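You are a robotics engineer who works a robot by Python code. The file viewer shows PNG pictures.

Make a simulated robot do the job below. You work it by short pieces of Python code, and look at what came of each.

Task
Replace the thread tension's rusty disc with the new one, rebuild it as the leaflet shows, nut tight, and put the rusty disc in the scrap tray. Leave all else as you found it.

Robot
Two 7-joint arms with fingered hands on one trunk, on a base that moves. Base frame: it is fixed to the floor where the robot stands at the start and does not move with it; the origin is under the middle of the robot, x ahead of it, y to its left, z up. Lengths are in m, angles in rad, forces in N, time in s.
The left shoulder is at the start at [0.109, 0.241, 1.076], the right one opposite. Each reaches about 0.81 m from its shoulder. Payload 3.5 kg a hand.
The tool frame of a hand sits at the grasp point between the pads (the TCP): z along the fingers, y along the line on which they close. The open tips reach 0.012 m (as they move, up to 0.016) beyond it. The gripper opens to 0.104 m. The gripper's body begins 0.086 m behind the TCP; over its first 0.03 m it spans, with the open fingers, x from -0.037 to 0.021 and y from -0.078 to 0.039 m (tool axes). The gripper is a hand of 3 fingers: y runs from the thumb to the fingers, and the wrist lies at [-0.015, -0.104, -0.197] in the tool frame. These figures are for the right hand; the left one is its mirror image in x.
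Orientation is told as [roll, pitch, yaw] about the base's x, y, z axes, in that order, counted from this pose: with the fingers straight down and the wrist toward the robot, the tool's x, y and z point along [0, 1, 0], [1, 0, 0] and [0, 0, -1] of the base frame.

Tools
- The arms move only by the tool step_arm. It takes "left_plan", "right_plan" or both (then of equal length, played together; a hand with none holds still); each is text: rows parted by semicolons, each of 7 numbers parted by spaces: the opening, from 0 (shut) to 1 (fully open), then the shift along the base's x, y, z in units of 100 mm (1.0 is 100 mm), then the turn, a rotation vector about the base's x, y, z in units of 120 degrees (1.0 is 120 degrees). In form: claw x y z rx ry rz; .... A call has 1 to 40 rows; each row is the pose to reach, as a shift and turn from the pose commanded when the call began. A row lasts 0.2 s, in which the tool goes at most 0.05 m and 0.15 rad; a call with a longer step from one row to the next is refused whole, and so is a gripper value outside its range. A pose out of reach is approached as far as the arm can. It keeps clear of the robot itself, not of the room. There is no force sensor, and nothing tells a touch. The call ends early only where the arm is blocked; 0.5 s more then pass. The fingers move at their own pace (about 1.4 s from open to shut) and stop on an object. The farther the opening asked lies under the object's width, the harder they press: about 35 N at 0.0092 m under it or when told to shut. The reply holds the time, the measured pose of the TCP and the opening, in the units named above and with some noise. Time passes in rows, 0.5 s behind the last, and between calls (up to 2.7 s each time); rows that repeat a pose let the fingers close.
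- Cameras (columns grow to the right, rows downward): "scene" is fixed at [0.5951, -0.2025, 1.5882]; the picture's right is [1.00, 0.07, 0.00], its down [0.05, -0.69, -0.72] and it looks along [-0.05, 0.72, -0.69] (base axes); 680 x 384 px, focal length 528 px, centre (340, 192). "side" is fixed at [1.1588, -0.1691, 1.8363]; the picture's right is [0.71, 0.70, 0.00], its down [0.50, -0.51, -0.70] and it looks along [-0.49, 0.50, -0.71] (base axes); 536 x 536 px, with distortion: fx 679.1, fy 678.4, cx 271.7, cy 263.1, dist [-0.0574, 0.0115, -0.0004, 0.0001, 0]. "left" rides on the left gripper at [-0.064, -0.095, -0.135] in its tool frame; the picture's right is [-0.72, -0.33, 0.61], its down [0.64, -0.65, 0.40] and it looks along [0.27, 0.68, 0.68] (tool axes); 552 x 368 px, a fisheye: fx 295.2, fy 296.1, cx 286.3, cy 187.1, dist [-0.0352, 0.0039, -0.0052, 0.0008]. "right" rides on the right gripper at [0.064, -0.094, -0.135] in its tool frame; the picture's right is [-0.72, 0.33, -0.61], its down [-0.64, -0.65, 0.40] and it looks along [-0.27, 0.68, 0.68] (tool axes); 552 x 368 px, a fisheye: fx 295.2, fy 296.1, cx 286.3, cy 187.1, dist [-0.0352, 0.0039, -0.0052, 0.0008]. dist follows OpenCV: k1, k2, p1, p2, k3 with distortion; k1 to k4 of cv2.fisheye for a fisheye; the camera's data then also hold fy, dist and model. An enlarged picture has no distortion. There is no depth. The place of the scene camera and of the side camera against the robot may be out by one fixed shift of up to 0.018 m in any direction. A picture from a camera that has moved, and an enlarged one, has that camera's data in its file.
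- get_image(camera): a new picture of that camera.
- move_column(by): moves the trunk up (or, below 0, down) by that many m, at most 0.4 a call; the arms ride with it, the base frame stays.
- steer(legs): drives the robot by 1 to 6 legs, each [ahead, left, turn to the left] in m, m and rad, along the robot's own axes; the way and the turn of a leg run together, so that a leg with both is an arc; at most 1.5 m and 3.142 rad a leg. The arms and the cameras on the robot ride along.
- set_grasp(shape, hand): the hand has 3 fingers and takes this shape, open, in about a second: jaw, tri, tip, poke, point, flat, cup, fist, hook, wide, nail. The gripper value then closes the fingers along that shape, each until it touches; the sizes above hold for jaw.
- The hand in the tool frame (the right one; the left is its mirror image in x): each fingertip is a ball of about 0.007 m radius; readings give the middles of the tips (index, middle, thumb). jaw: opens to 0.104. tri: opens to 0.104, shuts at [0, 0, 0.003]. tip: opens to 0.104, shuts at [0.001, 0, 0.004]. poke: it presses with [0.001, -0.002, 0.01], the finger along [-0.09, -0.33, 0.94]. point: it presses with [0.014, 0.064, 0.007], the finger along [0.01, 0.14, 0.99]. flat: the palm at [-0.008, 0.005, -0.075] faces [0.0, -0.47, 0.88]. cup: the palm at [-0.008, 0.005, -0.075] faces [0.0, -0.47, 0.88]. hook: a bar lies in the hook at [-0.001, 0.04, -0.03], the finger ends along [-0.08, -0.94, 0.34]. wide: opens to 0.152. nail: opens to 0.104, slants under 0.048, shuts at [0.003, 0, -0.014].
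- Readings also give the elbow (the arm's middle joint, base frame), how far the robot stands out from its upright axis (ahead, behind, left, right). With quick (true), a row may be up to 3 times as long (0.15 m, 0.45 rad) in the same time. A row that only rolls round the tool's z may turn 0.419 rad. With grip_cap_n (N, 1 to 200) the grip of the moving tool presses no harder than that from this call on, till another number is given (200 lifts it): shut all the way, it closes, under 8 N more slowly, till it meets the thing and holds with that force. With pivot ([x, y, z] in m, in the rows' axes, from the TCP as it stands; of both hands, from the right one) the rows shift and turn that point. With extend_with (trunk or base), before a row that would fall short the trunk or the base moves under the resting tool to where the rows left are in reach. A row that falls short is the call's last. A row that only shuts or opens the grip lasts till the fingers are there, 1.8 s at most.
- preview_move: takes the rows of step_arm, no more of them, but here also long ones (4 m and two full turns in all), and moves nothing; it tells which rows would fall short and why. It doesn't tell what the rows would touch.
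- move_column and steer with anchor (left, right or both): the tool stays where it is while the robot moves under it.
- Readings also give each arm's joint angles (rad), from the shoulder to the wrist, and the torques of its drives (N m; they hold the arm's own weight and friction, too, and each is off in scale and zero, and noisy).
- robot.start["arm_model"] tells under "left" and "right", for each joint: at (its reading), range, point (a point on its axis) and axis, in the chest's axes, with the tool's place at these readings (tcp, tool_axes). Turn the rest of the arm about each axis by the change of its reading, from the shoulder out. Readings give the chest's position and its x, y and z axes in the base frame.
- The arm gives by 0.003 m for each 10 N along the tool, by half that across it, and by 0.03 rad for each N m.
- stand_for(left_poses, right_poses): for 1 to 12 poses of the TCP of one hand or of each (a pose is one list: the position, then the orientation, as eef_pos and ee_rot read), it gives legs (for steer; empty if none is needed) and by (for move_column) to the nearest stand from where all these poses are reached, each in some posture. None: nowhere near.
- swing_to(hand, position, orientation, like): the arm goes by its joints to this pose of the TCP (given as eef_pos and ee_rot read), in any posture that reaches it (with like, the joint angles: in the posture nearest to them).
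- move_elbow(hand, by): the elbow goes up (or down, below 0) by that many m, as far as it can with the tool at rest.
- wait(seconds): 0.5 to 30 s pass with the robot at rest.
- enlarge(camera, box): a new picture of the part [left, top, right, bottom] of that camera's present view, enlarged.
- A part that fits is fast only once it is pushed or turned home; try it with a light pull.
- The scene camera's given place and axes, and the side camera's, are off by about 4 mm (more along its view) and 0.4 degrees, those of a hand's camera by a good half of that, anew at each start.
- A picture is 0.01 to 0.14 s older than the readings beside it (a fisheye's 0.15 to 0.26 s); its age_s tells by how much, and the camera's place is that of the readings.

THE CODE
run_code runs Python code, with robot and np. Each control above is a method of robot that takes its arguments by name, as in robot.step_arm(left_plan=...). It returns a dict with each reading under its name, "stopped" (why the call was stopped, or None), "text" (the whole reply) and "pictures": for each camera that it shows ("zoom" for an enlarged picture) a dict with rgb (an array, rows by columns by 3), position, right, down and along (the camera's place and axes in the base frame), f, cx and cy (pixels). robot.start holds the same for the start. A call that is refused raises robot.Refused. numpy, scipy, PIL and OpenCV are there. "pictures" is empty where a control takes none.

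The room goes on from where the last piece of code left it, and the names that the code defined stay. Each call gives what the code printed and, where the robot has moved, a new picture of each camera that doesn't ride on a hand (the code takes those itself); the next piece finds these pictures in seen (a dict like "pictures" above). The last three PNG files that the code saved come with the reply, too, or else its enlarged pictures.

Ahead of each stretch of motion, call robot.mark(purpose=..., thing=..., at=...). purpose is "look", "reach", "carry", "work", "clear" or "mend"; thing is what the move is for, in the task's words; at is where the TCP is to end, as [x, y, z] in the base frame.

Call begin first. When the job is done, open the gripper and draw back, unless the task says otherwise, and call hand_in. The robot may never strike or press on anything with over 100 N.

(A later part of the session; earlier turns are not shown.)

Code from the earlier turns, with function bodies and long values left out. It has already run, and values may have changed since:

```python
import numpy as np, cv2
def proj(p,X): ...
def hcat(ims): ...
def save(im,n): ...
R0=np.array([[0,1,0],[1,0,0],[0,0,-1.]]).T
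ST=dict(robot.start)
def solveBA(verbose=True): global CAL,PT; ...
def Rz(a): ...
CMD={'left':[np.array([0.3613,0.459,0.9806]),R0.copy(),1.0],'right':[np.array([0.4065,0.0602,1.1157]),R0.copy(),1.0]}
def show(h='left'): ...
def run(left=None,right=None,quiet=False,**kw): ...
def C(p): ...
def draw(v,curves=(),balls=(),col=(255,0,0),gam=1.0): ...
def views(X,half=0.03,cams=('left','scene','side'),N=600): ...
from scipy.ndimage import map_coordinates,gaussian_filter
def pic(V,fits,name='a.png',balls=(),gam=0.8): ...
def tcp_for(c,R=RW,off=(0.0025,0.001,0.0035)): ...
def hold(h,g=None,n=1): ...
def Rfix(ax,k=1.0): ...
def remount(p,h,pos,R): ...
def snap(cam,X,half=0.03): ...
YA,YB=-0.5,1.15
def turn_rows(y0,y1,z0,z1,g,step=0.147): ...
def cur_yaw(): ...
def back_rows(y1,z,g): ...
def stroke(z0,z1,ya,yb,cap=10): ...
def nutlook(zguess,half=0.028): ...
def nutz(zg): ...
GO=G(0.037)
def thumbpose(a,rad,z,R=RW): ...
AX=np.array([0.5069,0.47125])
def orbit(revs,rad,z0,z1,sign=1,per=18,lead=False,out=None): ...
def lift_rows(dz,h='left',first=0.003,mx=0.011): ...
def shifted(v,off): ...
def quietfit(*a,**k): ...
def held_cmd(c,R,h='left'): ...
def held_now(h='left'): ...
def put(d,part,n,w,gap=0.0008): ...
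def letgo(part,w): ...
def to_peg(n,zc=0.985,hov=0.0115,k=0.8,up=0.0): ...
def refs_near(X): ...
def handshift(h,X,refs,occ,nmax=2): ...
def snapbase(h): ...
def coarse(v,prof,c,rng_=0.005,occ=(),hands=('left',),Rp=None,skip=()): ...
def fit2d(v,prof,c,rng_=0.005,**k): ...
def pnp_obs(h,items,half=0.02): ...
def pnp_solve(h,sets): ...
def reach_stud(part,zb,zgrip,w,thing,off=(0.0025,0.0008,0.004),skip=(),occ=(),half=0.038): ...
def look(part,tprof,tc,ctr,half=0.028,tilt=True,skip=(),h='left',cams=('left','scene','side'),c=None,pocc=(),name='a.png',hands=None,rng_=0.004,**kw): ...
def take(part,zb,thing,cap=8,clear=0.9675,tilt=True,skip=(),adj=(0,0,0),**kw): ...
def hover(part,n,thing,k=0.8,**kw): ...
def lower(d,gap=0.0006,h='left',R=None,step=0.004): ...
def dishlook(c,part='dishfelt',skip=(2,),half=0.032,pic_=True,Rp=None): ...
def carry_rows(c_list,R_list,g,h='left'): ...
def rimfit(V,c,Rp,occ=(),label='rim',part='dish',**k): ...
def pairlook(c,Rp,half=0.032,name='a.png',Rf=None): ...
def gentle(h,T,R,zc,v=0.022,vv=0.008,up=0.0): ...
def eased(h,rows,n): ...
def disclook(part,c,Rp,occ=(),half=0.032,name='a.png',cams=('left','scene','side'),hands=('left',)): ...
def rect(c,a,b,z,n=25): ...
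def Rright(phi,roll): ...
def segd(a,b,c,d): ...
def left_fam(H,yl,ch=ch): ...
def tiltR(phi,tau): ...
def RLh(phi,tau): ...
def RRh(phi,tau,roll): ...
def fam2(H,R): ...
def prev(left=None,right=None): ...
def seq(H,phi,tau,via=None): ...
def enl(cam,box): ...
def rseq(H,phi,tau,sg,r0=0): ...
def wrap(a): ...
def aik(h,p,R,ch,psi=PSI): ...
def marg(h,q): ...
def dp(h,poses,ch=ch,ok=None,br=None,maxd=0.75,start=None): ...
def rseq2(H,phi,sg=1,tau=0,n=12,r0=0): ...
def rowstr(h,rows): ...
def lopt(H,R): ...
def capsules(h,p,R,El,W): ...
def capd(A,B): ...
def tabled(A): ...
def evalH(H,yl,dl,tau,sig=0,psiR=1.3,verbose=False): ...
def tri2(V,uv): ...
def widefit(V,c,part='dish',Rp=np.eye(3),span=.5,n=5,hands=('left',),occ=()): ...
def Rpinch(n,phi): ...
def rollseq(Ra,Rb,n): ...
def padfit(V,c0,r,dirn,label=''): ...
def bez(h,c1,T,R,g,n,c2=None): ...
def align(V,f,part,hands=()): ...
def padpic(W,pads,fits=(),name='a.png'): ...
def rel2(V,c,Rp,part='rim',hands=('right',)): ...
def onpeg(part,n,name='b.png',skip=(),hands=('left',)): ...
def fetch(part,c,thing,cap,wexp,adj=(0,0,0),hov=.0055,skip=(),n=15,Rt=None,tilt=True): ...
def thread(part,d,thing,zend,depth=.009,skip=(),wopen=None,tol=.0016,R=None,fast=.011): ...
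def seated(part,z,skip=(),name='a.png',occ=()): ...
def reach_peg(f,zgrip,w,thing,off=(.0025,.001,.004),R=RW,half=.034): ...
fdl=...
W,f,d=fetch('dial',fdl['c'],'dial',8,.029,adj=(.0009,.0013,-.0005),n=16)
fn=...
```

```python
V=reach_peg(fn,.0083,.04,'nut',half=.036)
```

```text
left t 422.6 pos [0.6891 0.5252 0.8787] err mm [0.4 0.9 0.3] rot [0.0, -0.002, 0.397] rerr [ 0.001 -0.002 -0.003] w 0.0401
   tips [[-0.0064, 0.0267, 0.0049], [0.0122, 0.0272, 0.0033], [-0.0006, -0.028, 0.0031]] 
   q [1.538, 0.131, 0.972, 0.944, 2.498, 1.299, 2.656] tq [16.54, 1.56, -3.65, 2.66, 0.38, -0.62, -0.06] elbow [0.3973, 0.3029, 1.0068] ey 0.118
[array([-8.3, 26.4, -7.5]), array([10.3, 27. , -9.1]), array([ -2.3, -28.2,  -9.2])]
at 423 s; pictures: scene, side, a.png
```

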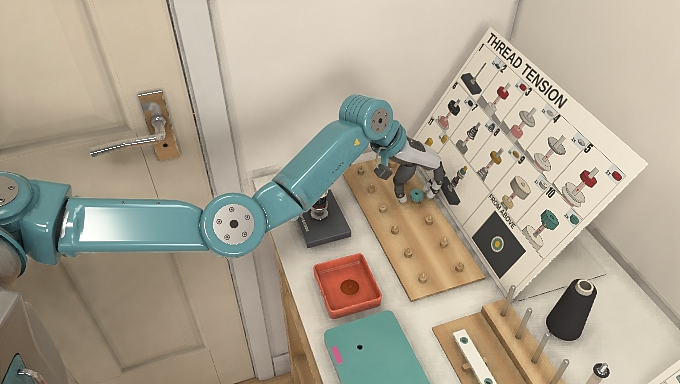

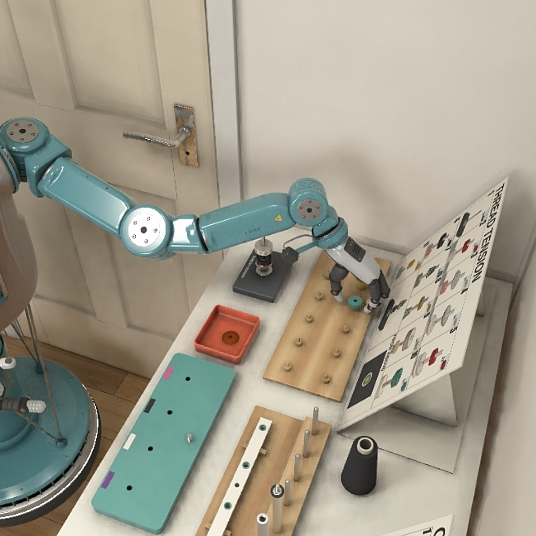

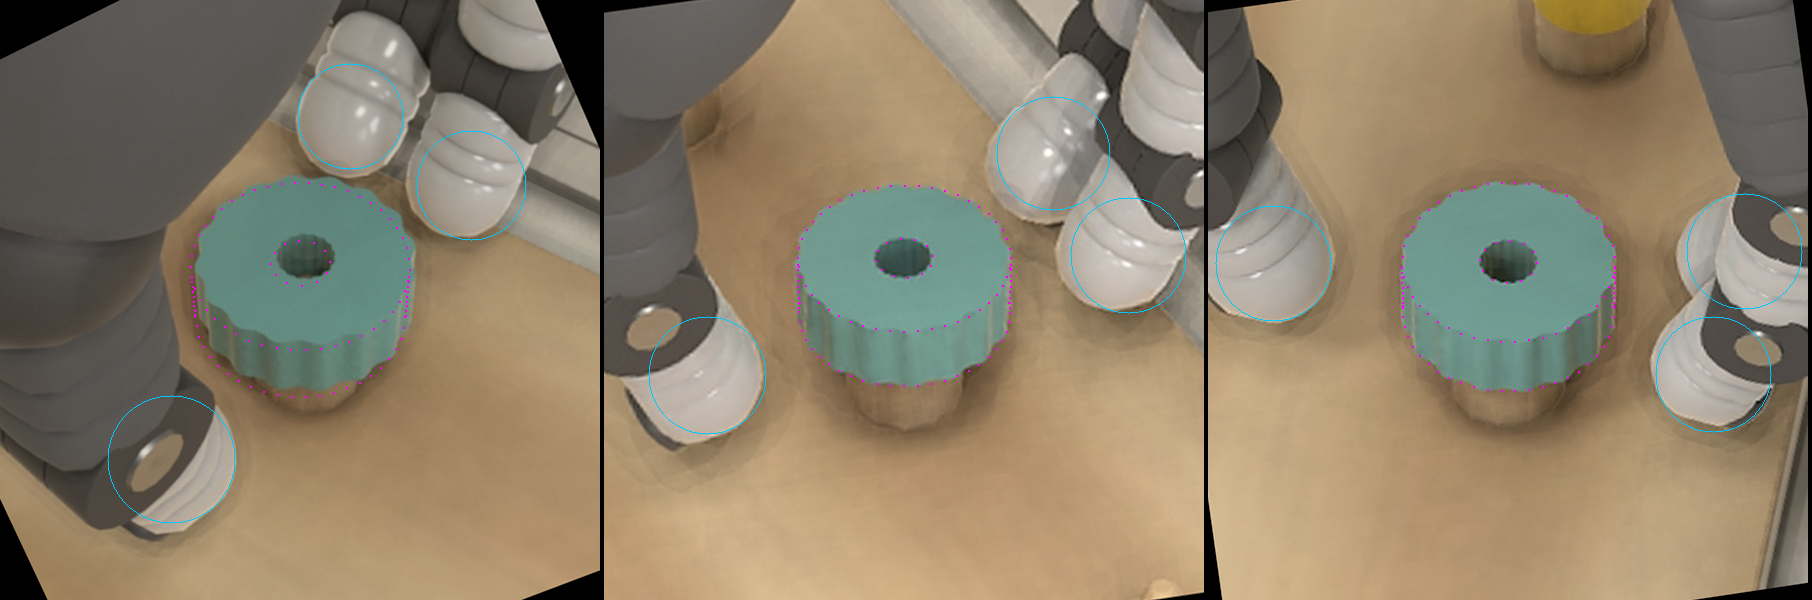

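```python
W,f,d=fetch('nut',fn['c'],'nut',10,.019,adj=(.0007,.0003,0),n=16)
```

```text
grip w 0.0207 [[-0.0056, 0.0162, 0.0039], [0.0112, 0.016, 0.004], [-0.0001, -0.0192, 0.0031]]
  in tool [ 4.09  1.35 11.56] [ 0. -0. -1.]
left t 429.8 pos [0.5091 0.4681 0.9792] err mm [1.1 0.1 0.1] rot [0.0, -0.002, 0.397] rerr [ 0.001 -0.002 -0.003] w 0.0191
   tips [[-0.0067, 0.0156, 0.0039], [0.0109, 0.0139, 0.0043], [-0.0001, -0.0192, 0.0031]] 
   q [1.464, -0.089, 0.841, 1.957, 2.398, 2.007, 2.265] tq [13.49, 1.75, -4.25, 0.23, 0.56, -0.43, -0.07] elbow [0.3996, 0.235, 0.985] ey 0.055
fixed cams c [506.05 470.62 966.73] axis [-0.015  0.035  0.999] inl 86%  scene(0.03,0.08|90% 98) side(0.04,-0.07|94% 95)
  hand cam off [ 1.01 -1.77] 3-view [-0.01  0.05 -0.04] [-0.016  0.033  0.999]
  in tool [ 3.19 -0.77 12.36] [ 0.036 -0.002 -0.999]
  part-target mm [-0.86 -0.58  5.7 ]
at 430 s; pictures: scene, side, a.png
```

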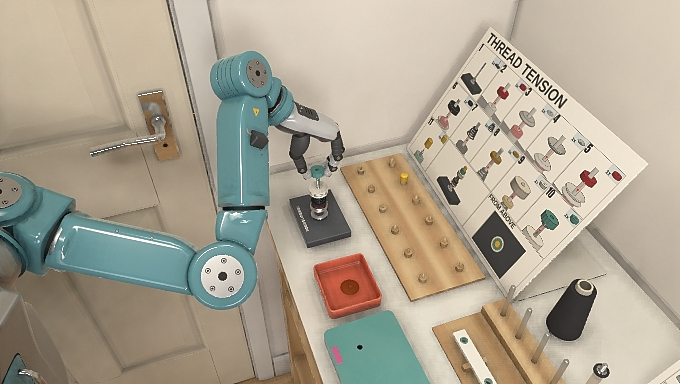

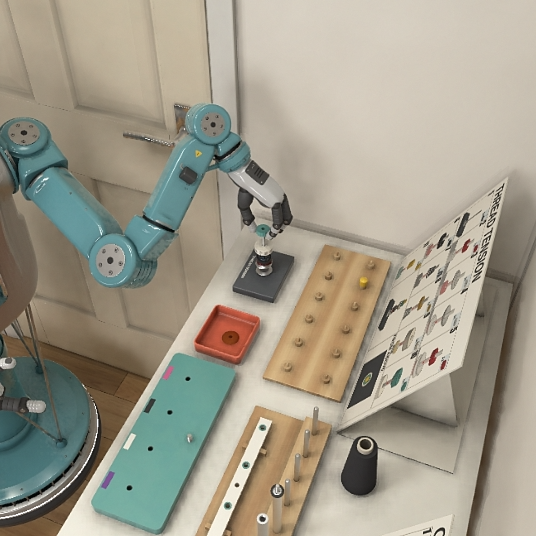

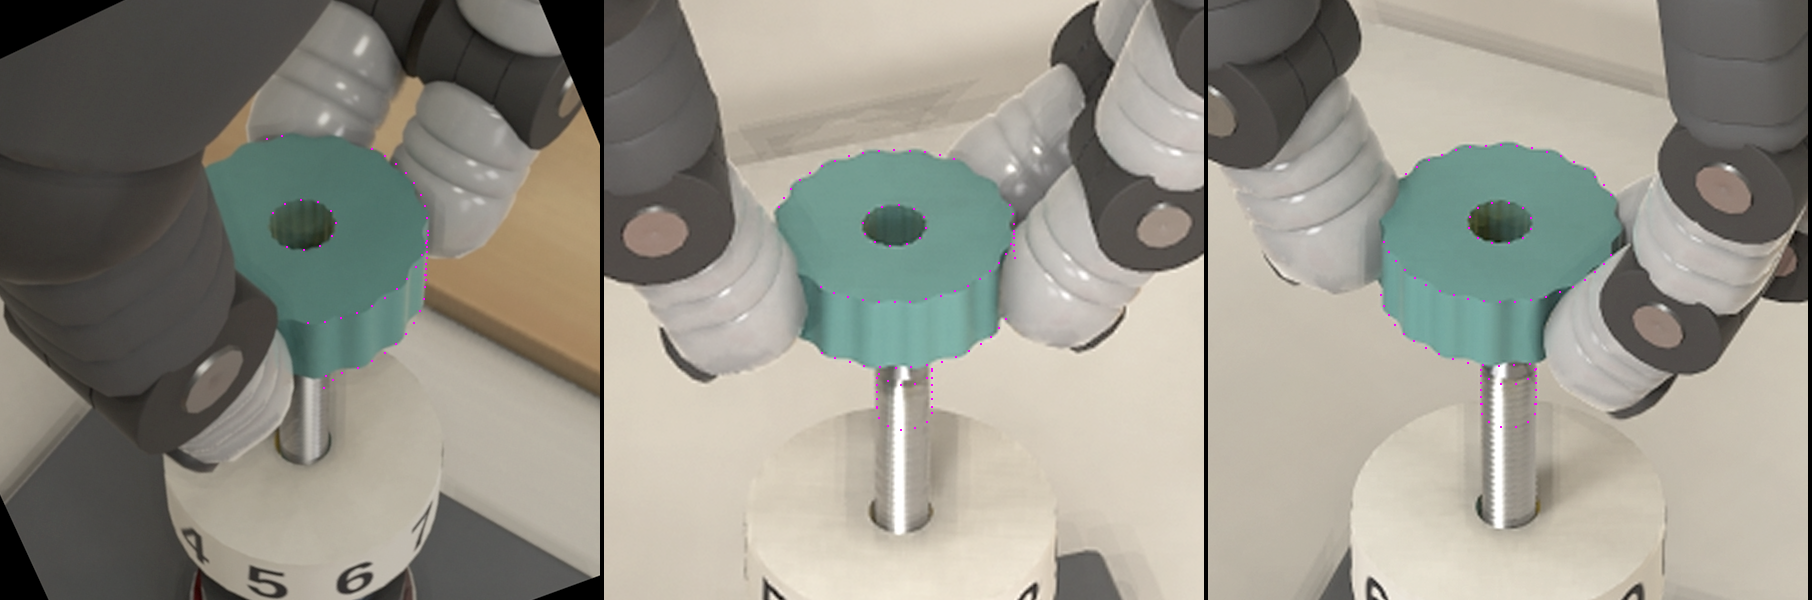

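```python
print(GO*.104)
ax=f['R'][:,2];R=Rfix(ax,.7)@CMD['left'][1]
ok=thread('nut',d,'nut',.9505,depth=.0105,R=R,tol=.002);show()
V,fnn=nutlook(.9505,.034)
```

```text
0.037
threaded c [507.01 471.64 950.43] axis [0.001 0.01  1.   ] inl 79% 
  off [ 0.11  0.39 -0.07] w 0.0184
left t 432.4 pos [0.5088 0.469  0.9625] err mm [-0.2  0.7 -0.3] rot [0.027, 0.003, 0.395] rerr [ 0.001  0.002 -0.005] w 0.0184
   tips [[-0.0067, 0.0156, 0.0039], [0.0109, 0.0139, 0.0043], [-0.0009, -0.0191, 0.0025]] 
   q [1.372, -0.066, 0.798, 1.969, 2.475, 2.011, 2.321] tq [12.47, 1.0, -3.71, 0.48, 0.54, -0.57, -0.03] elbow [0.3899, 0.2393, 0.9635] ey 0.063
nut c [507.28 471.28 950.66] axis  inl 83%  scene(0.02,0.07|92% 92) side(0.01,-0.07|92% 88)
at 434 s; pictures: scene, side, b.png, a.png
```

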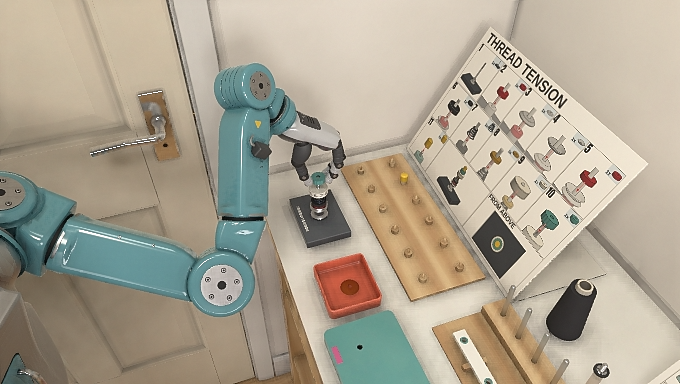

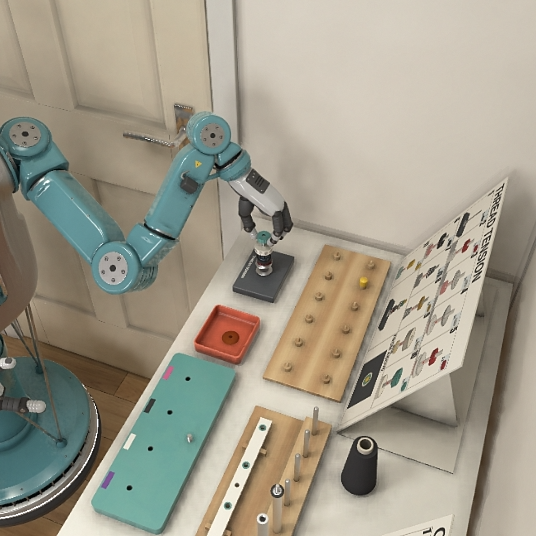

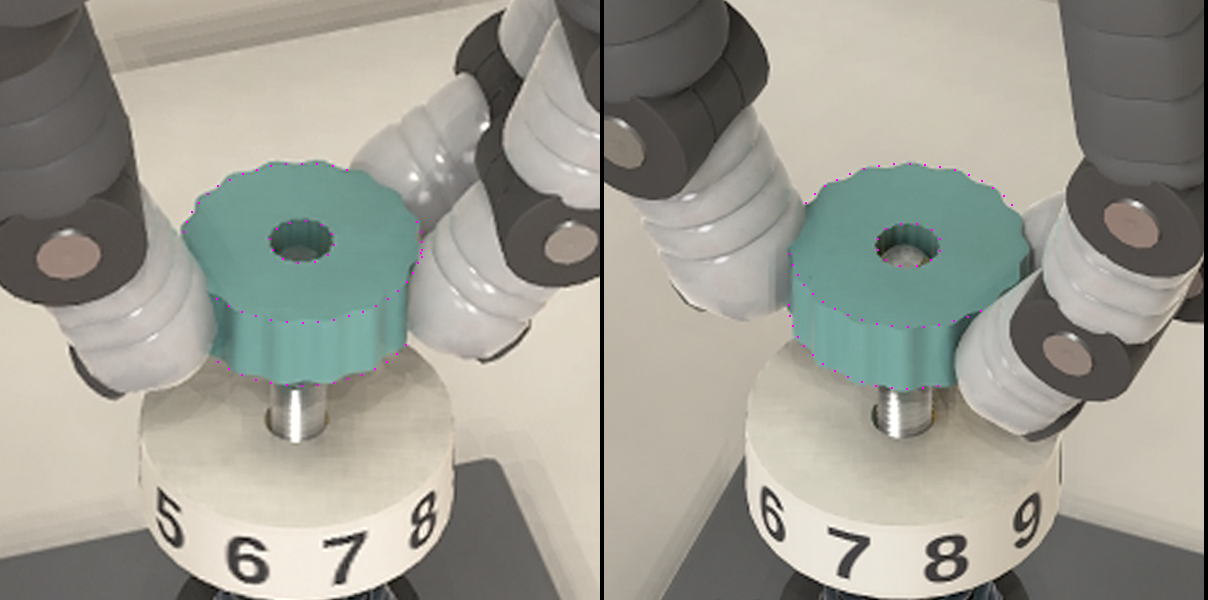

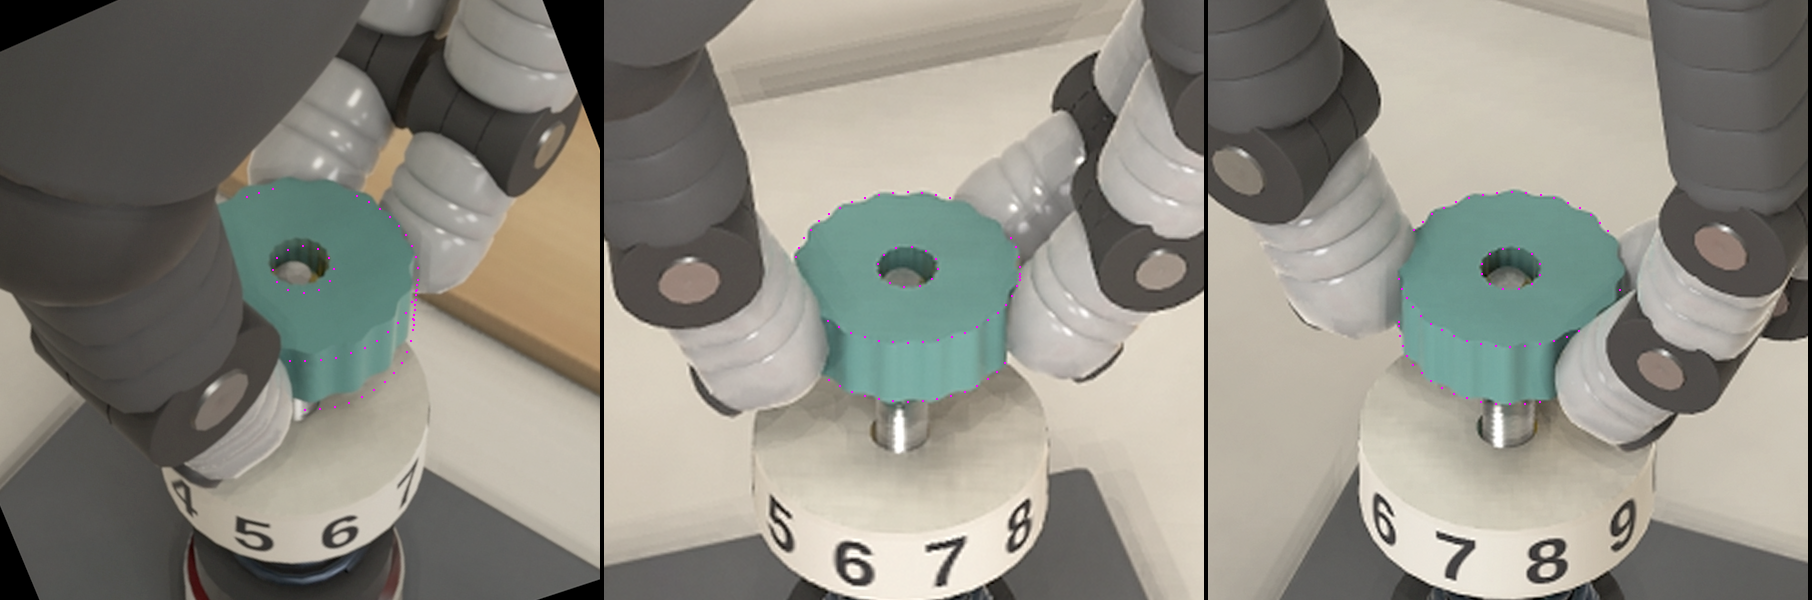

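```python
NB=np.array([.0011,-.0006,0]);CC=np.r_[AX,0]+NB
def orb(p,R,a0,a1,z0,z1,g,step=.147):
    n=int(np.ceil(abs(a1-a0)/step));return [(CC+Rz(a0+(a1-a0)*t)@(p-CC)+[0,0,z0+(z1-z0)*t],Rz(a0+(a1-a0)*t)@R,g) for t in np.arange(1,n+1)/n]
p,R,g=CMD['left'];y0=cur_yaw()
l=orb(p,R,0,YB-y0,0,-.0068,0.0);l+=[(l[-1][0]+[0,0,-.0018],l[-1][1],0.0)];l+=orb(p,R,YB-y0,YA-y0,-.0086,-.0094,0.0);print(len(l),prev(left=l))
robot.mark(purpose='work',thing='screw the nut on',at=list(l[-1][0]))
run(l,quiet=True);show()
V,fnn=nutlook(.9422,.034)
```

```text
19 every row is in reach
left t 440.2 pos [0.5076 0.4673 0.9539] err mm [ 0.8 -1.1  0.5] rot [0.023, -0.004, -0.506] rerr [-0.005 -0.003 -0.006] w 0.0184
   tips [[-0.0067, 0.0156, 0.0039], [0.0107, 0.0153, 0.0043], [-0.0009, -0.0191, 0.0025]] 
   q [1.902, -0.056, 1.414, 1.679, 2.082, 2.012, 1.176] tq [13.64, -0.67, -4.87, -1.26, 0.41, 0.3, -0.01] elbow [0.4097, 0.253, 1.1063] ey 0.067
nut c [506.68 471.57 941.84] axis  inl 76%  scene(-0.00,0.01|81% 81) side(-0.02,-0.22|96% 27)
at 441 s; pictures: scene, side, a.png
```

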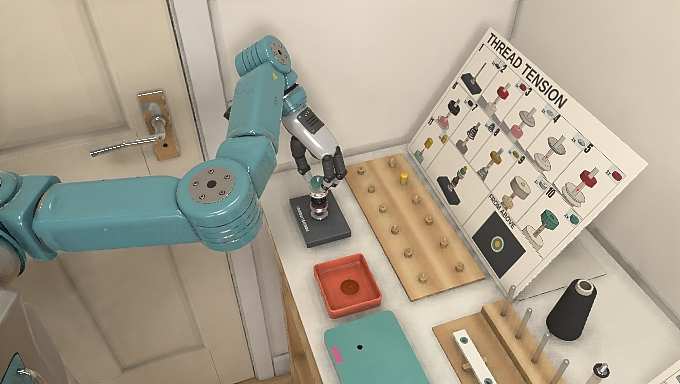

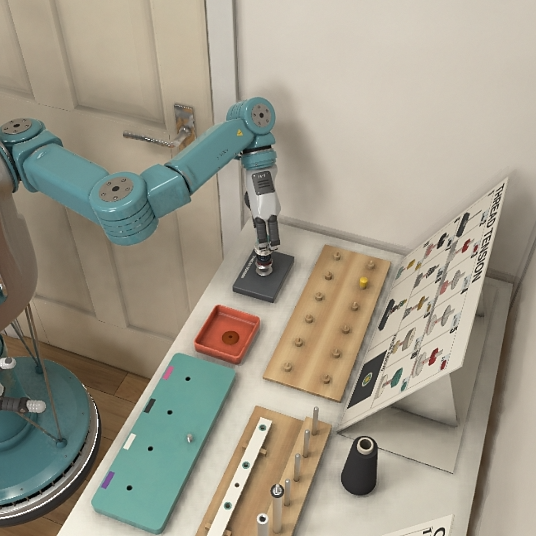

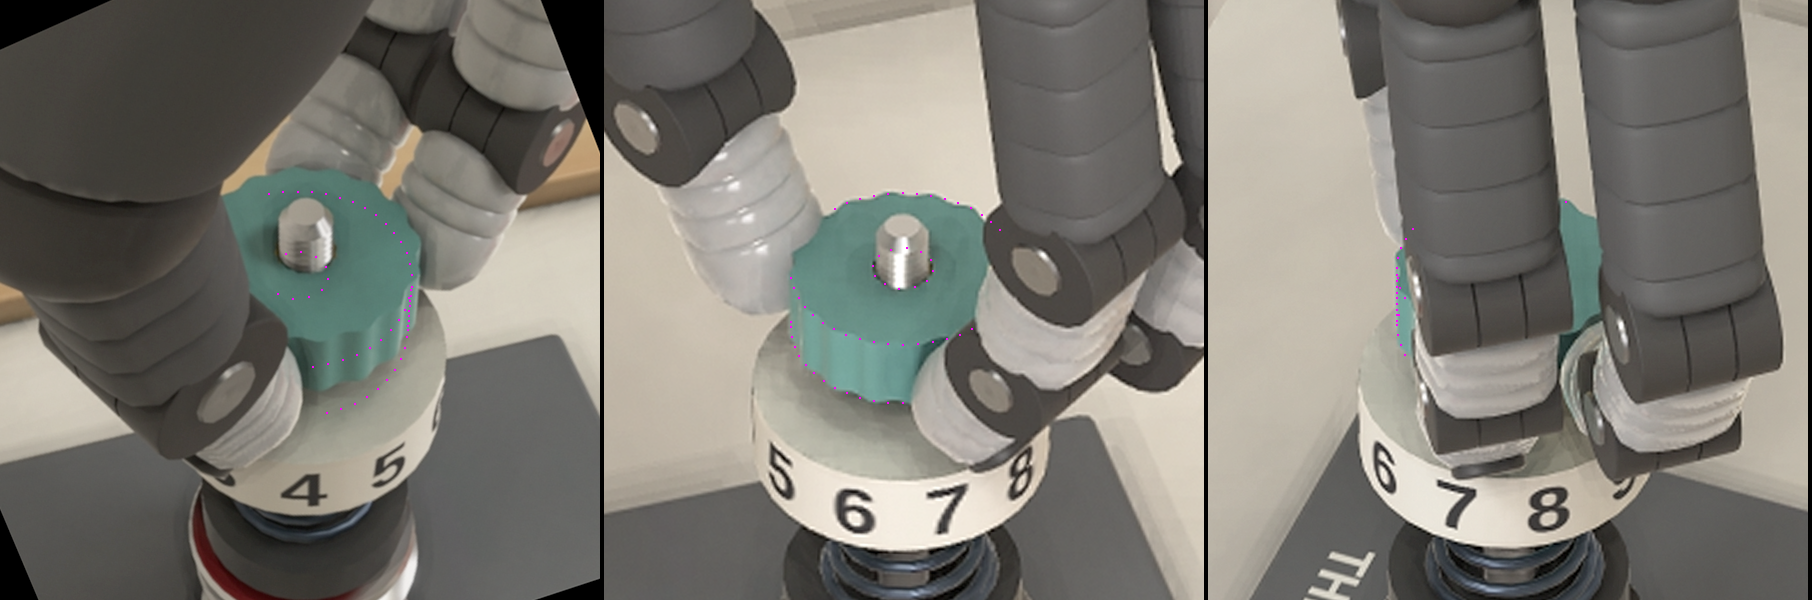

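```python
def nutpose(yaw,z): R=Rz(yaw)@R0;return tcp_for([*AX,z],R,(0.0025,0.0008,0.0035))+NB,R
def nutz1(zg):
    V=views([*AX,zg+0.008],0.03,('scene',));zs=[]
    for dz in(-.0005,0,.0005):
        f=quietfit(V,'nut',[*AX,zg+dz],prior=(.0003,.00001,.003),per=False,srch=(.001,.0006,.0004));zs.append(f['c'][2])
    return float(np.median(zs)),V,f
NZ=[nutz1(.942)[0]];print(NZ)
def strokes(n,cap=10,press=.0004):
    global zN
    for i in range(n):
        z=zN+.0095-press;robot.mark(purpose='work',thing='screw the nut on',at=list(nutpose(YA,z-.00026)[0]))
        r=stroke(z,z-.00026,YB,YA,cap);z1,V,f=nutz1(zN-.00026);NZ.append(z1);print('   nut z %.5f  step %.2f mm  tq7'%(z1,(z1-NZ[-2])*1e3),ST['left_joint torques'][4:]);zN=0.5*(z1+zN-.00026)
        if r['stopped'] or abs(ST['left_ee_rot'][2]-YA)>0.05: break
    pic(V,[f],'a.png')
zN=NZ[0];strokes(2)
```

```text
[0.9421380125329583]
t 449.8 err [ 1.1 -0.9  0.8] yaw -0.507 w 0.0187 [[0.0136, 0.0035], [0.0153, 0.0043], [-0.0181, 0.0033]] elb [0.4109, 0.2545, 1.1117]
   nut z 0.94186  step -0.28 mm  tq7 [0.89, -0.61, -0.24]
t 456.5 err [ 0.4 -1.  -0.6] yaw -0.505 w 0.018 [[0.0149, 0.0037], [0.0157, 0.0045], [-0.018, 0.0029]] elb [0.4125, 0.2578, 1.1081]
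   nut z 0.94154  step -0.33 mm  tq7 [0.48, -0.29, -0.15]
at 457 s; pictures: scene, side, a.png
```

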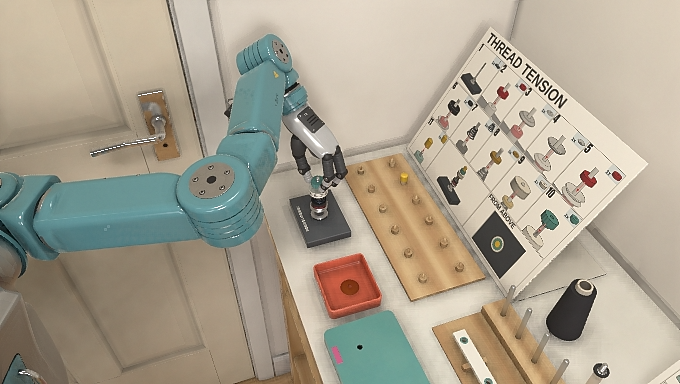

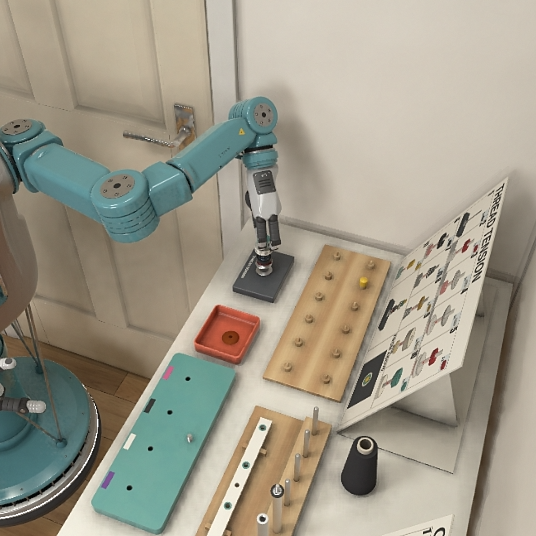

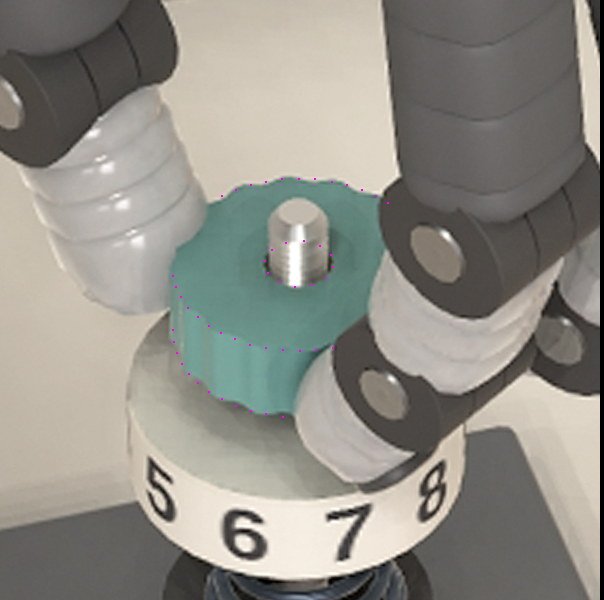

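```python
strokes(8,press=.0002)
```

```text
t 463.4 err [ 0.6 -1.2 -0.2] yaw -0.505 w 0.0156 [[0.0143, 0.0034], [0.0154, 0.0049], [-0.0181, 0.003]] elb [0.4115, 0.253, 1.1081]
   nut z 0.94136  step -0.18 mm  tq7 [1.05, -0.41, -0.23]
t 469.9 err [ 0.5 -1.9  0.9] yaw -0.504 w 0.0176 [[0.0143, 0.0034], [0.0155, 0.0038], [-0.0174, 0.0021]] elb [0.4084, 0.2567, 1.1105]
   nut z 0.94116  step -0.20 mm  tq7 [0.51, -0.41, -0.19]
t 476.4 err [-0.2 -0.9 -1.1] yaw -0.505 w 0.0181 [[0.0143, 0.0034], [0.0155, 0.0038], [-0.0174, 0.0021]] elb [0.4108, 0.2567, 1.1082]
   nut z 0.94088  step -0.28 mm  tq7 [0.66, -0.19, -0.17]
t 483.4 err [ 0.1 -1.4 -0.4] yaw -0.502 w 0.0181 [[0.0141, 0.0038], [0.0155, 0.0038], [-0.0175, 0.0029]] elb [0.4079, 0.2561, 1.1097]
   nut z 0.94063  step -0.25 mm  tq7 [0.75, -0.43, -0.18]
t 490.1 err [-0.3 -1.   0.7] yaw -0.506 w 0.0176 [[0.0151, 0.0039], [0.0155, 0.0038], [-0.0175, 0.0029]] elb [0.4079, 0.2561, 1.1097]
   nut z 0.94035  step -0.29 mm  tq7 [0.57, -0.32, -0.17]
t 497.0 err [-0.4 -0.8  0.5] yaw -0.504 w 0.0179 [[0.015, 0.0045], [0.0148, 0.0052], [-0.0177, 0.0028]] elb [0.4076, 0.2519, 1.1091]
   nut z 0.94009  step -0.25 mm  tq7 [0.56, 0.01, -0.03]
t 503.7 err [ 0.3 -1.   0.8] yaw -0.502 w 0.0186 [[0.015, 0.0045], [0.0163, 0.0043], [-0.0177, 0.0028]] elb [0.4076, 0.2533, 1.1112]
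   nut z 0.93988  step -0.21 mm  tq7 [0.82, 0.12, -0.1]
t 510.5 err [0.6 0.1 1.4] yaw -0.504 w 0.019 [[0.0155, 0.0033], [0.0156, 0.0041], [-0.0177, 0.0028]] elb [0.4107, 0.2555, 1.1102]
   nut z 0.93965  step -0.24 mm  tq7 [0.51, -0.35, -0.16]
at 511 s; pictures: scene, side, a.png
```

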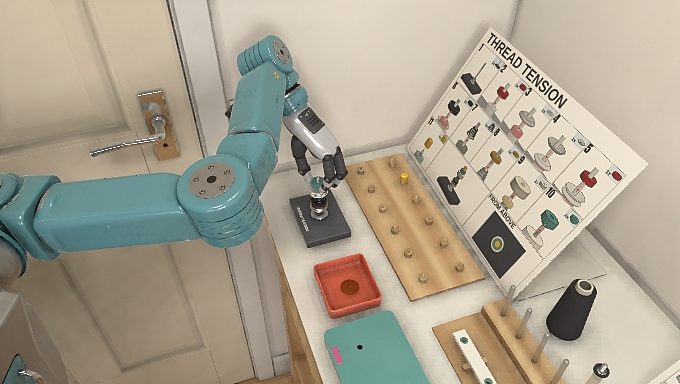

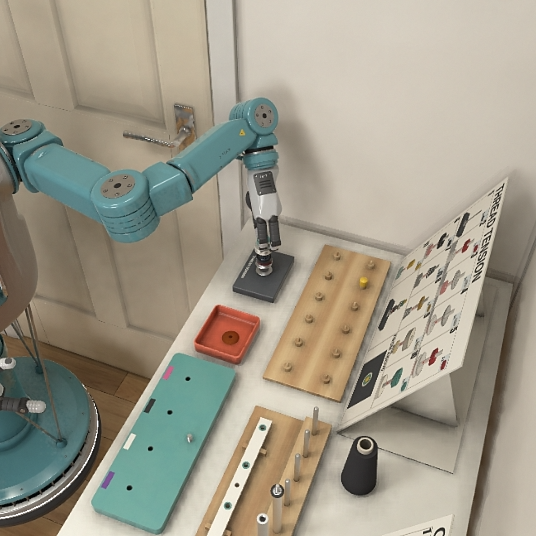

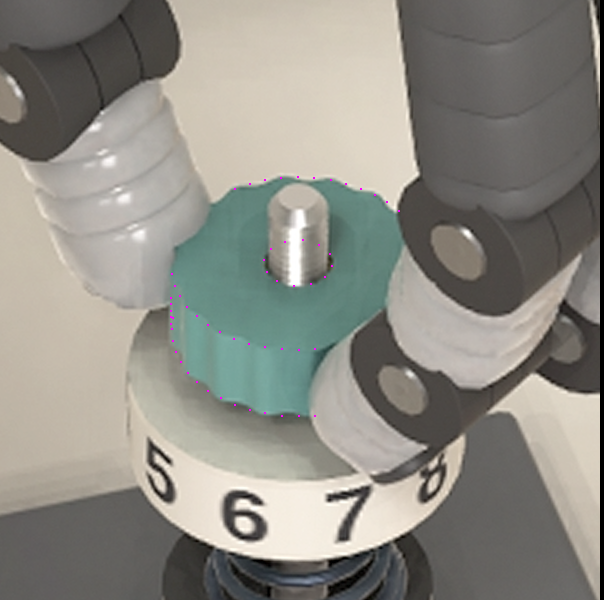

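```python
def corners():
    return [views(PT[k],.012,(c,),N=200)[0] for k,c in(('pD','scene'),('pC','scene'),('pD','side'),('pC','side'))]
def gray(v): return cv2.GaussianBlur(cv2.cvtColor(v['rgb'].astype(np.uint8),cv2.COLOR_RGB2GRAY).astype(np.float32),(0,0),2)
def cshift(A,B):
    out=[]
    for a,b in zip(A,B):
        ga,gb=[np.hypot(*np.gradient(gray(x))) for x in(a,b)];m=cv2.matchTemplate(gb,ga[50:150,50:150],cv2.TM_CCOEFF_NORMED);j=np.unravel_index(m.argmax(),m.shape);out.append(((j[1]-50)*.12,(j[0]-50)*.12,round(float(m.max()),2)))
    return np.round(out,2).tolist()
C0=corners()
for i in range(3):
    strokes(1,press=.0002);print('   plate',cshift(C0,corners()))
save(hcat([draw(v,[],[(PT[k])]) for v,k in zip(corners(),('pD','pC','pD','pC'))]),'b.png')
```

```text
t 519.8 err [ 0.9 -0.6 -1.1] yaw -0.504 w 0.0166 [[0.0156, 0.0048], [0.0164, 0.0044], [-0.0175, 0.0034]] elb [0.4069, 0.2585, 1.1063]
   nut z 0.93934  step -0.30 mm  tq7 [0.56, -0.12, -0.09]
   plate [[0.0, 0.0, 1.0], [0.0, 0.0, 1.0], [0.0, 0.0, 1.0], [0.0, 0.0, 1.0]]
t 528.0 err [-0.6 -1.7  1.8] yaw -0.504 w 0.0169 [[0.0138, 0.004], [0.0164, 0.0044], [-0.018, 0.0032]] elb [0.4098, 0.2579, 1.1076]
   nut z 0.93912  step -0.23 mm  tq7 [0.68, -0.33, -0.14]
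   plate [[0.0, 0.0, 1.0], [0.0, 0.0, 1.0], [0.0, 0.0, 1.0], [0.0, 0.0, 1.0]]
t 535.8 err [-0.5 -1.6  1.6] yaw -0.502 w 0.0183 [[0.0152, 0.0039], [0.0164, 0.0033], [-0.018, 0.0032]] elb [0.4098, 0.2579, 1.1076]
   nut z 0.93887  step -0.25 mm  tq7 [0.89, -0.24, -0.24]
   plate [[0.0, 0.0, 1.0], [0.0, 0.0, 1.0], [0.0, 0.0, 1.0], [0.0, 0.0, 1.0]]
at 538 s; pictures: scene, side, a.png, b.png
```

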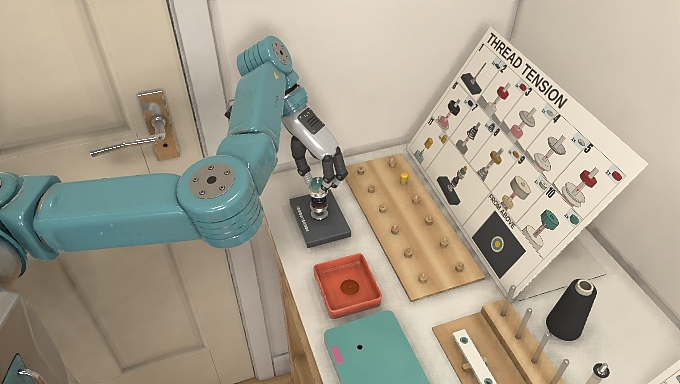

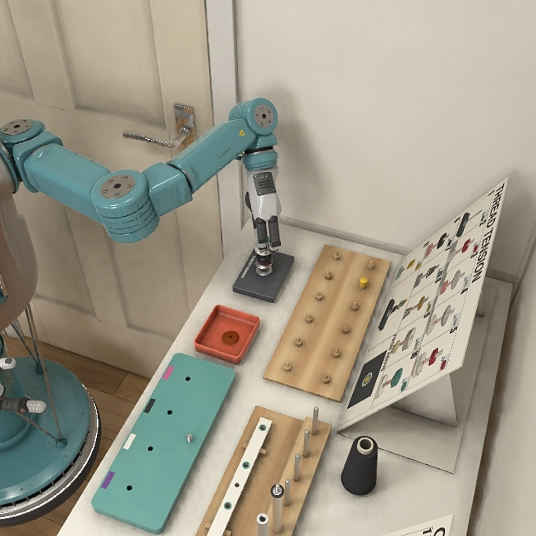

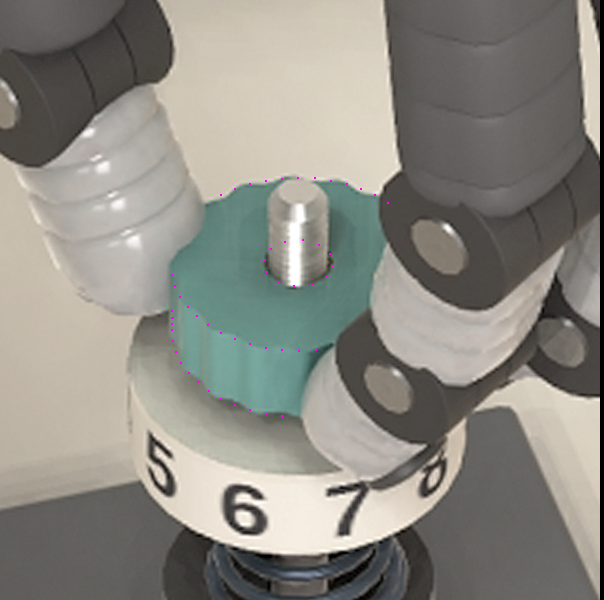

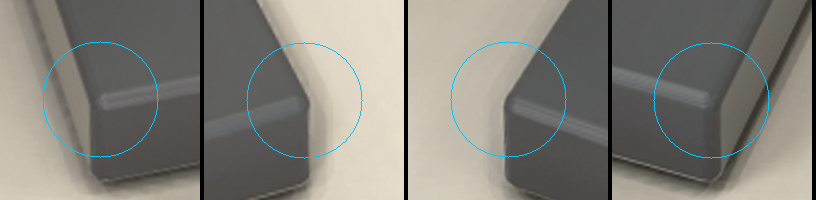

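```python
def flute(z,v=None):
    """phase (deg) of the nut's flutes along the top edge, in the scene view"""
    v=v or views([*AX,z+0.008],0.03,('scene',))[0];g=cv2.GaussianBlur(v['rgb'].astype(np.float32),(0,0),1.2);a=np.radians(np.arange(60,150,.5));rr_=np.arange(.0112,.0142,.00004);prof=[]
    for t in a:
        u=proj(v,np.c_[AX[0]+rr_*np.cos(t),AX[1]+rr_*np.sin(t),np.full(len(rr_),z+.013)]);s=map_coordinates(g[...,1]-g[...,0],[u[:,1],u[:,0]],order=1);prof.append(rr_[np.argmin(np.gradient(gaussian_filter(s,2)))])
    prof=np.array(prof);prof=prof-np.polyval(np.polyfit(a,prof,2),a);best=max(range(14,25),key=lambda n:abs((prof*np.exp(-1j*n*a)).sum()));c=(prof*np.exp(-1j*18*a)).sum()
    return best,round(float(-np.degrees(np.angle(c))/18%20),1),round(abs(c)/len(a)*2e3,2)
print(flute(zN))
def firm(cap,parts=3):
    global zN
    z=zN+.0095;ys=np.linspace(YB,YA,parts+1);robot.mark(purpose='work',thing='tighten the nut',at=list(nutpose(YA,z)[0]))
    for i in range(parts):
        rows=(hold('left',GO)+back_rows(YB,z,GO)+[(*nutpose(YB,z),0.0)] if i==0 else [])+turn_rows(ys[i],ys[i+1],z,z,0.0)
        r=run(rows,quiet=True,grip_cap_n=cap);z1,V,f=nutz1(zN);cs=cshift(C0,corners())
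        print('yaw cmd %.2f is %.3f'%(ys[i+1],ST['left_ee_rot'][2]),'w',ST['left_width'],'tips x',[t[0] for t in ST['left_fingertips']],'tq',ST['left_joint torques'][4:],'z %.5f'%z1,flute(z1,V[0]),cs)
        if r['stopped'] or np.abs(np.array(cs)[:,:2][np.array(cs)[:,2]>.9]).max(initial=0)>.5: print('stop');break
    zN=z1;NZ.append(z1);pic(V,[f],'a.png')
firm(14)
```

```text
(17, 19.2, np.float64(0.26))
yaw cmd 0.60 is 0.599 w 0.0177 tips x [-0.0059, 0.0123, -0.0008] tq [0.36, -0.62, -0.04] z 0.93885 (17, 19.1, np.float64(0.23)) [[0.0, 0.0, 0.98], [0.0, 0.0, 1.0], [0.0, 0.0, 1.0], [0.0, 0.0, 1.0]]
yaw cmd 0.05 is 0.048 w 0.0189 tips x [-0.0072, 0.0109, -0.0008] tq [0.56, -0.53, -0.14] z 0.93877 (16, 9.5, np.float64(0.14)) [[0.0, 0.0, 0.99], [0.0, 0.0, 1.0], [0.0, 0.0, 1.0], [0.0, 0.0, 1.0]]
yaw cmd -0.50 is -0.502 w 0.0184 tips x [-0.0059, 0.0109, 0.0002] tq [0.74, -0.06, -0.06] z 0.93867 (18, 0.4, np.float64(0.3)) [[0.0, 0.0, 1.0], [0.0, 0.0, 1.0], [0.0, 0.0, 1.0], [0.0, 0.0, 1.0]]
at 550 s; pictures: scene, side, a.png
```

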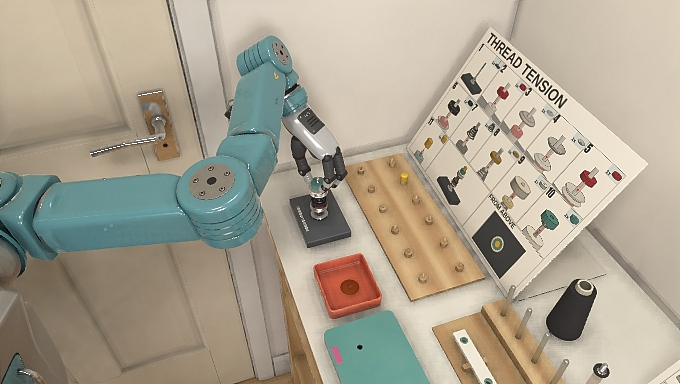

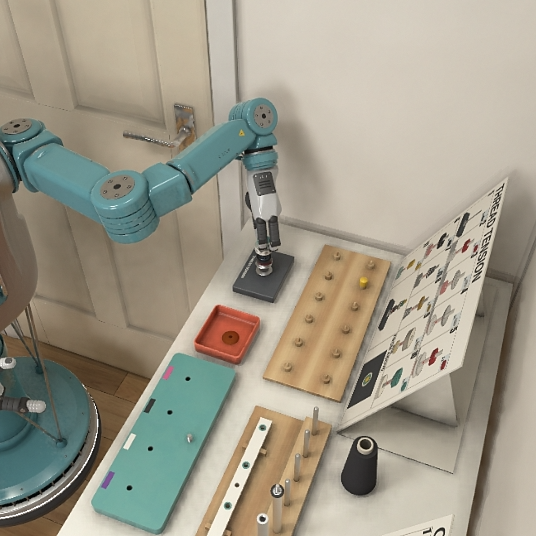

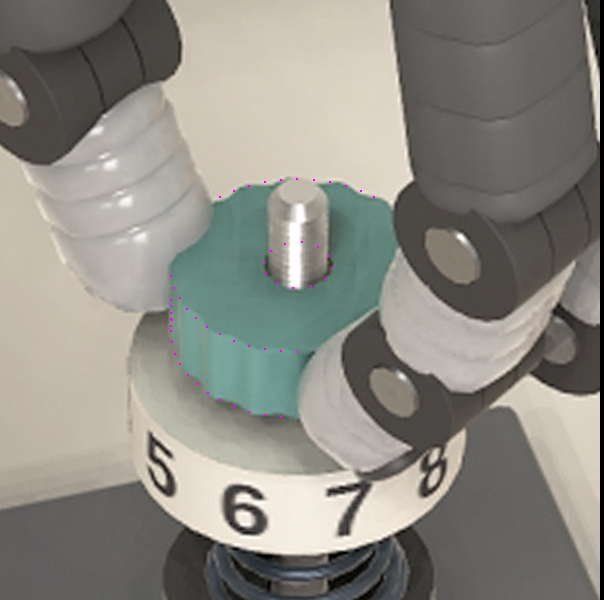

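```python
firm(18)
```

```text
yaw cmd 0.60 is 0.599 w 0.0178 tips x [-0.0065, 0.0109, -0.0011] tq [0.71, -0.86, -0.04] z 0.93855 (16, 18.0, np.float64(0.21)) [[0.0, 0.0, 0.99], [0.0, 0.0, 1.0], [0.0, 0.0, 1.0], [0.0, 0.0, 1.0]]
yaw cmd 0.05 is 0.051 w 0.0175 tips x [-0.0059, 0.0109, -0.0005] tq [0.83, -0.9, -0.18] z 0.93853 (16, 11.8, np.float64(0.18)) [[0.0, 0.0, 0.99], [0.0, 0.0, 1.0], [0.0, 0.0, 1.0], [0.0, 0.0, 1.0]]
yaw cmd -0.50 is -0.503 w 0.0167 tips x [-0.0059, 0.0109, -0.0005] tq [0.99, -0.25, -0.19] z 0.93843 (23, 1.4, np.float64(0.17)) [[0.0, 0.0, 1.0], [0.0, 0.0, 1.0], [0.0, 0.0, 1.0], [0.0, 0.0, 1.0]]
at 560 s; pictures: scene, side, a.png
```

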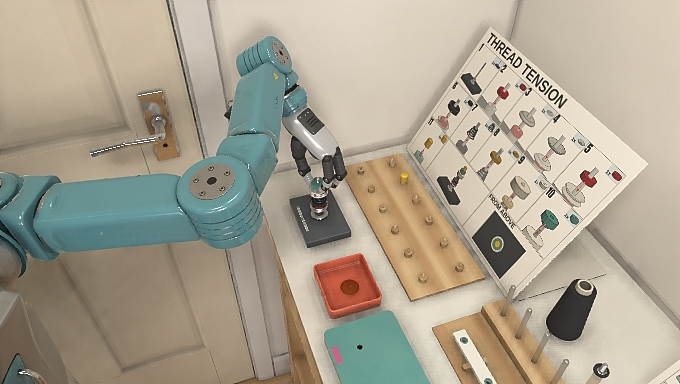

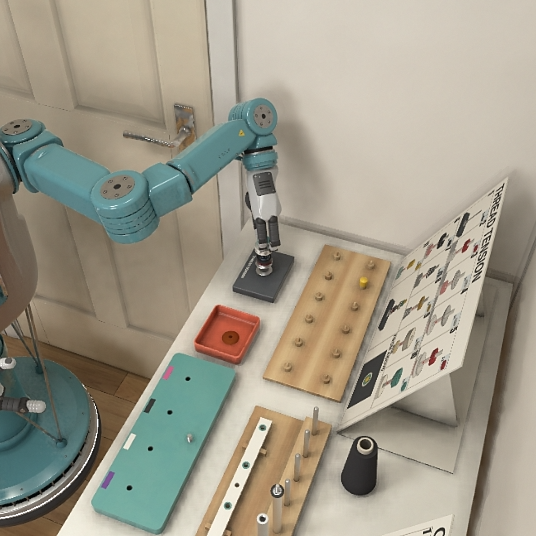

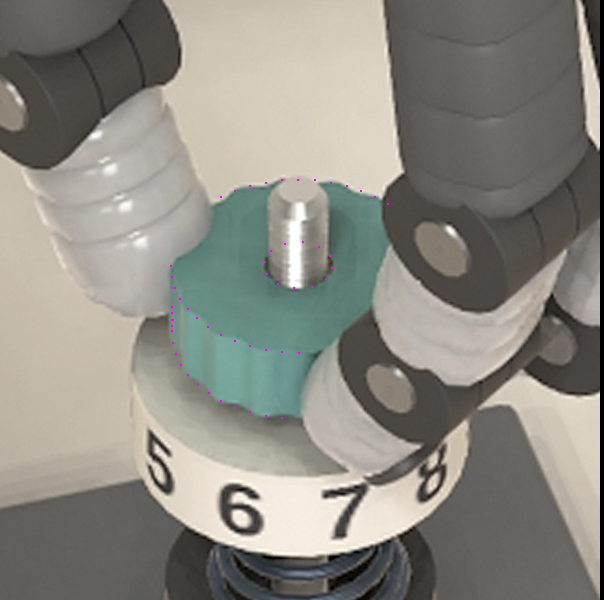

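```python
firm(22)
```

```text
yaw cmd 0.60 is 0.600 w 0.0151 tips x [-0.0058, 0.0109, -0.0019] tq [-0.09, -0.13, -0.18] z 0.93832 (17, 4.7, np.float64(0.24)) [[0.0, 0.0, 0.99], [0.0, 0.0, 1.0], [0.0, 0.0, 1.0], [0.0, 0.0, 1.0]]
yaw cmd 0.05 is 0.055 w 0.0148 tips x [-0.0059, 0.0109, -0.001] tq [-0.04, -0.5, -0.33] z 0.93828 (16, 15.9, np.float64(0.18)) [[0.0, 0.0, 0.99], [0.0, 0.0, 1.0], [0.0, 0.0, 1.0], [0.0, 0.0, 1.0]]
yaw cmd -0.50 is -0.499 w 0.0129 tips x [-0.007, 0.0111, -0.0022] tq [1.03, -0.91, -0.38] z 0.93834 (24, 2.6, np.float64(0.12)) [[0.0, -0.12, 0.99], [0.0, 0.0, 1.0], [0.0, 0.0, 0.99], [0.0, 0.0, 1.0]]
at 571 s; pictures: scene, side, a.png
```

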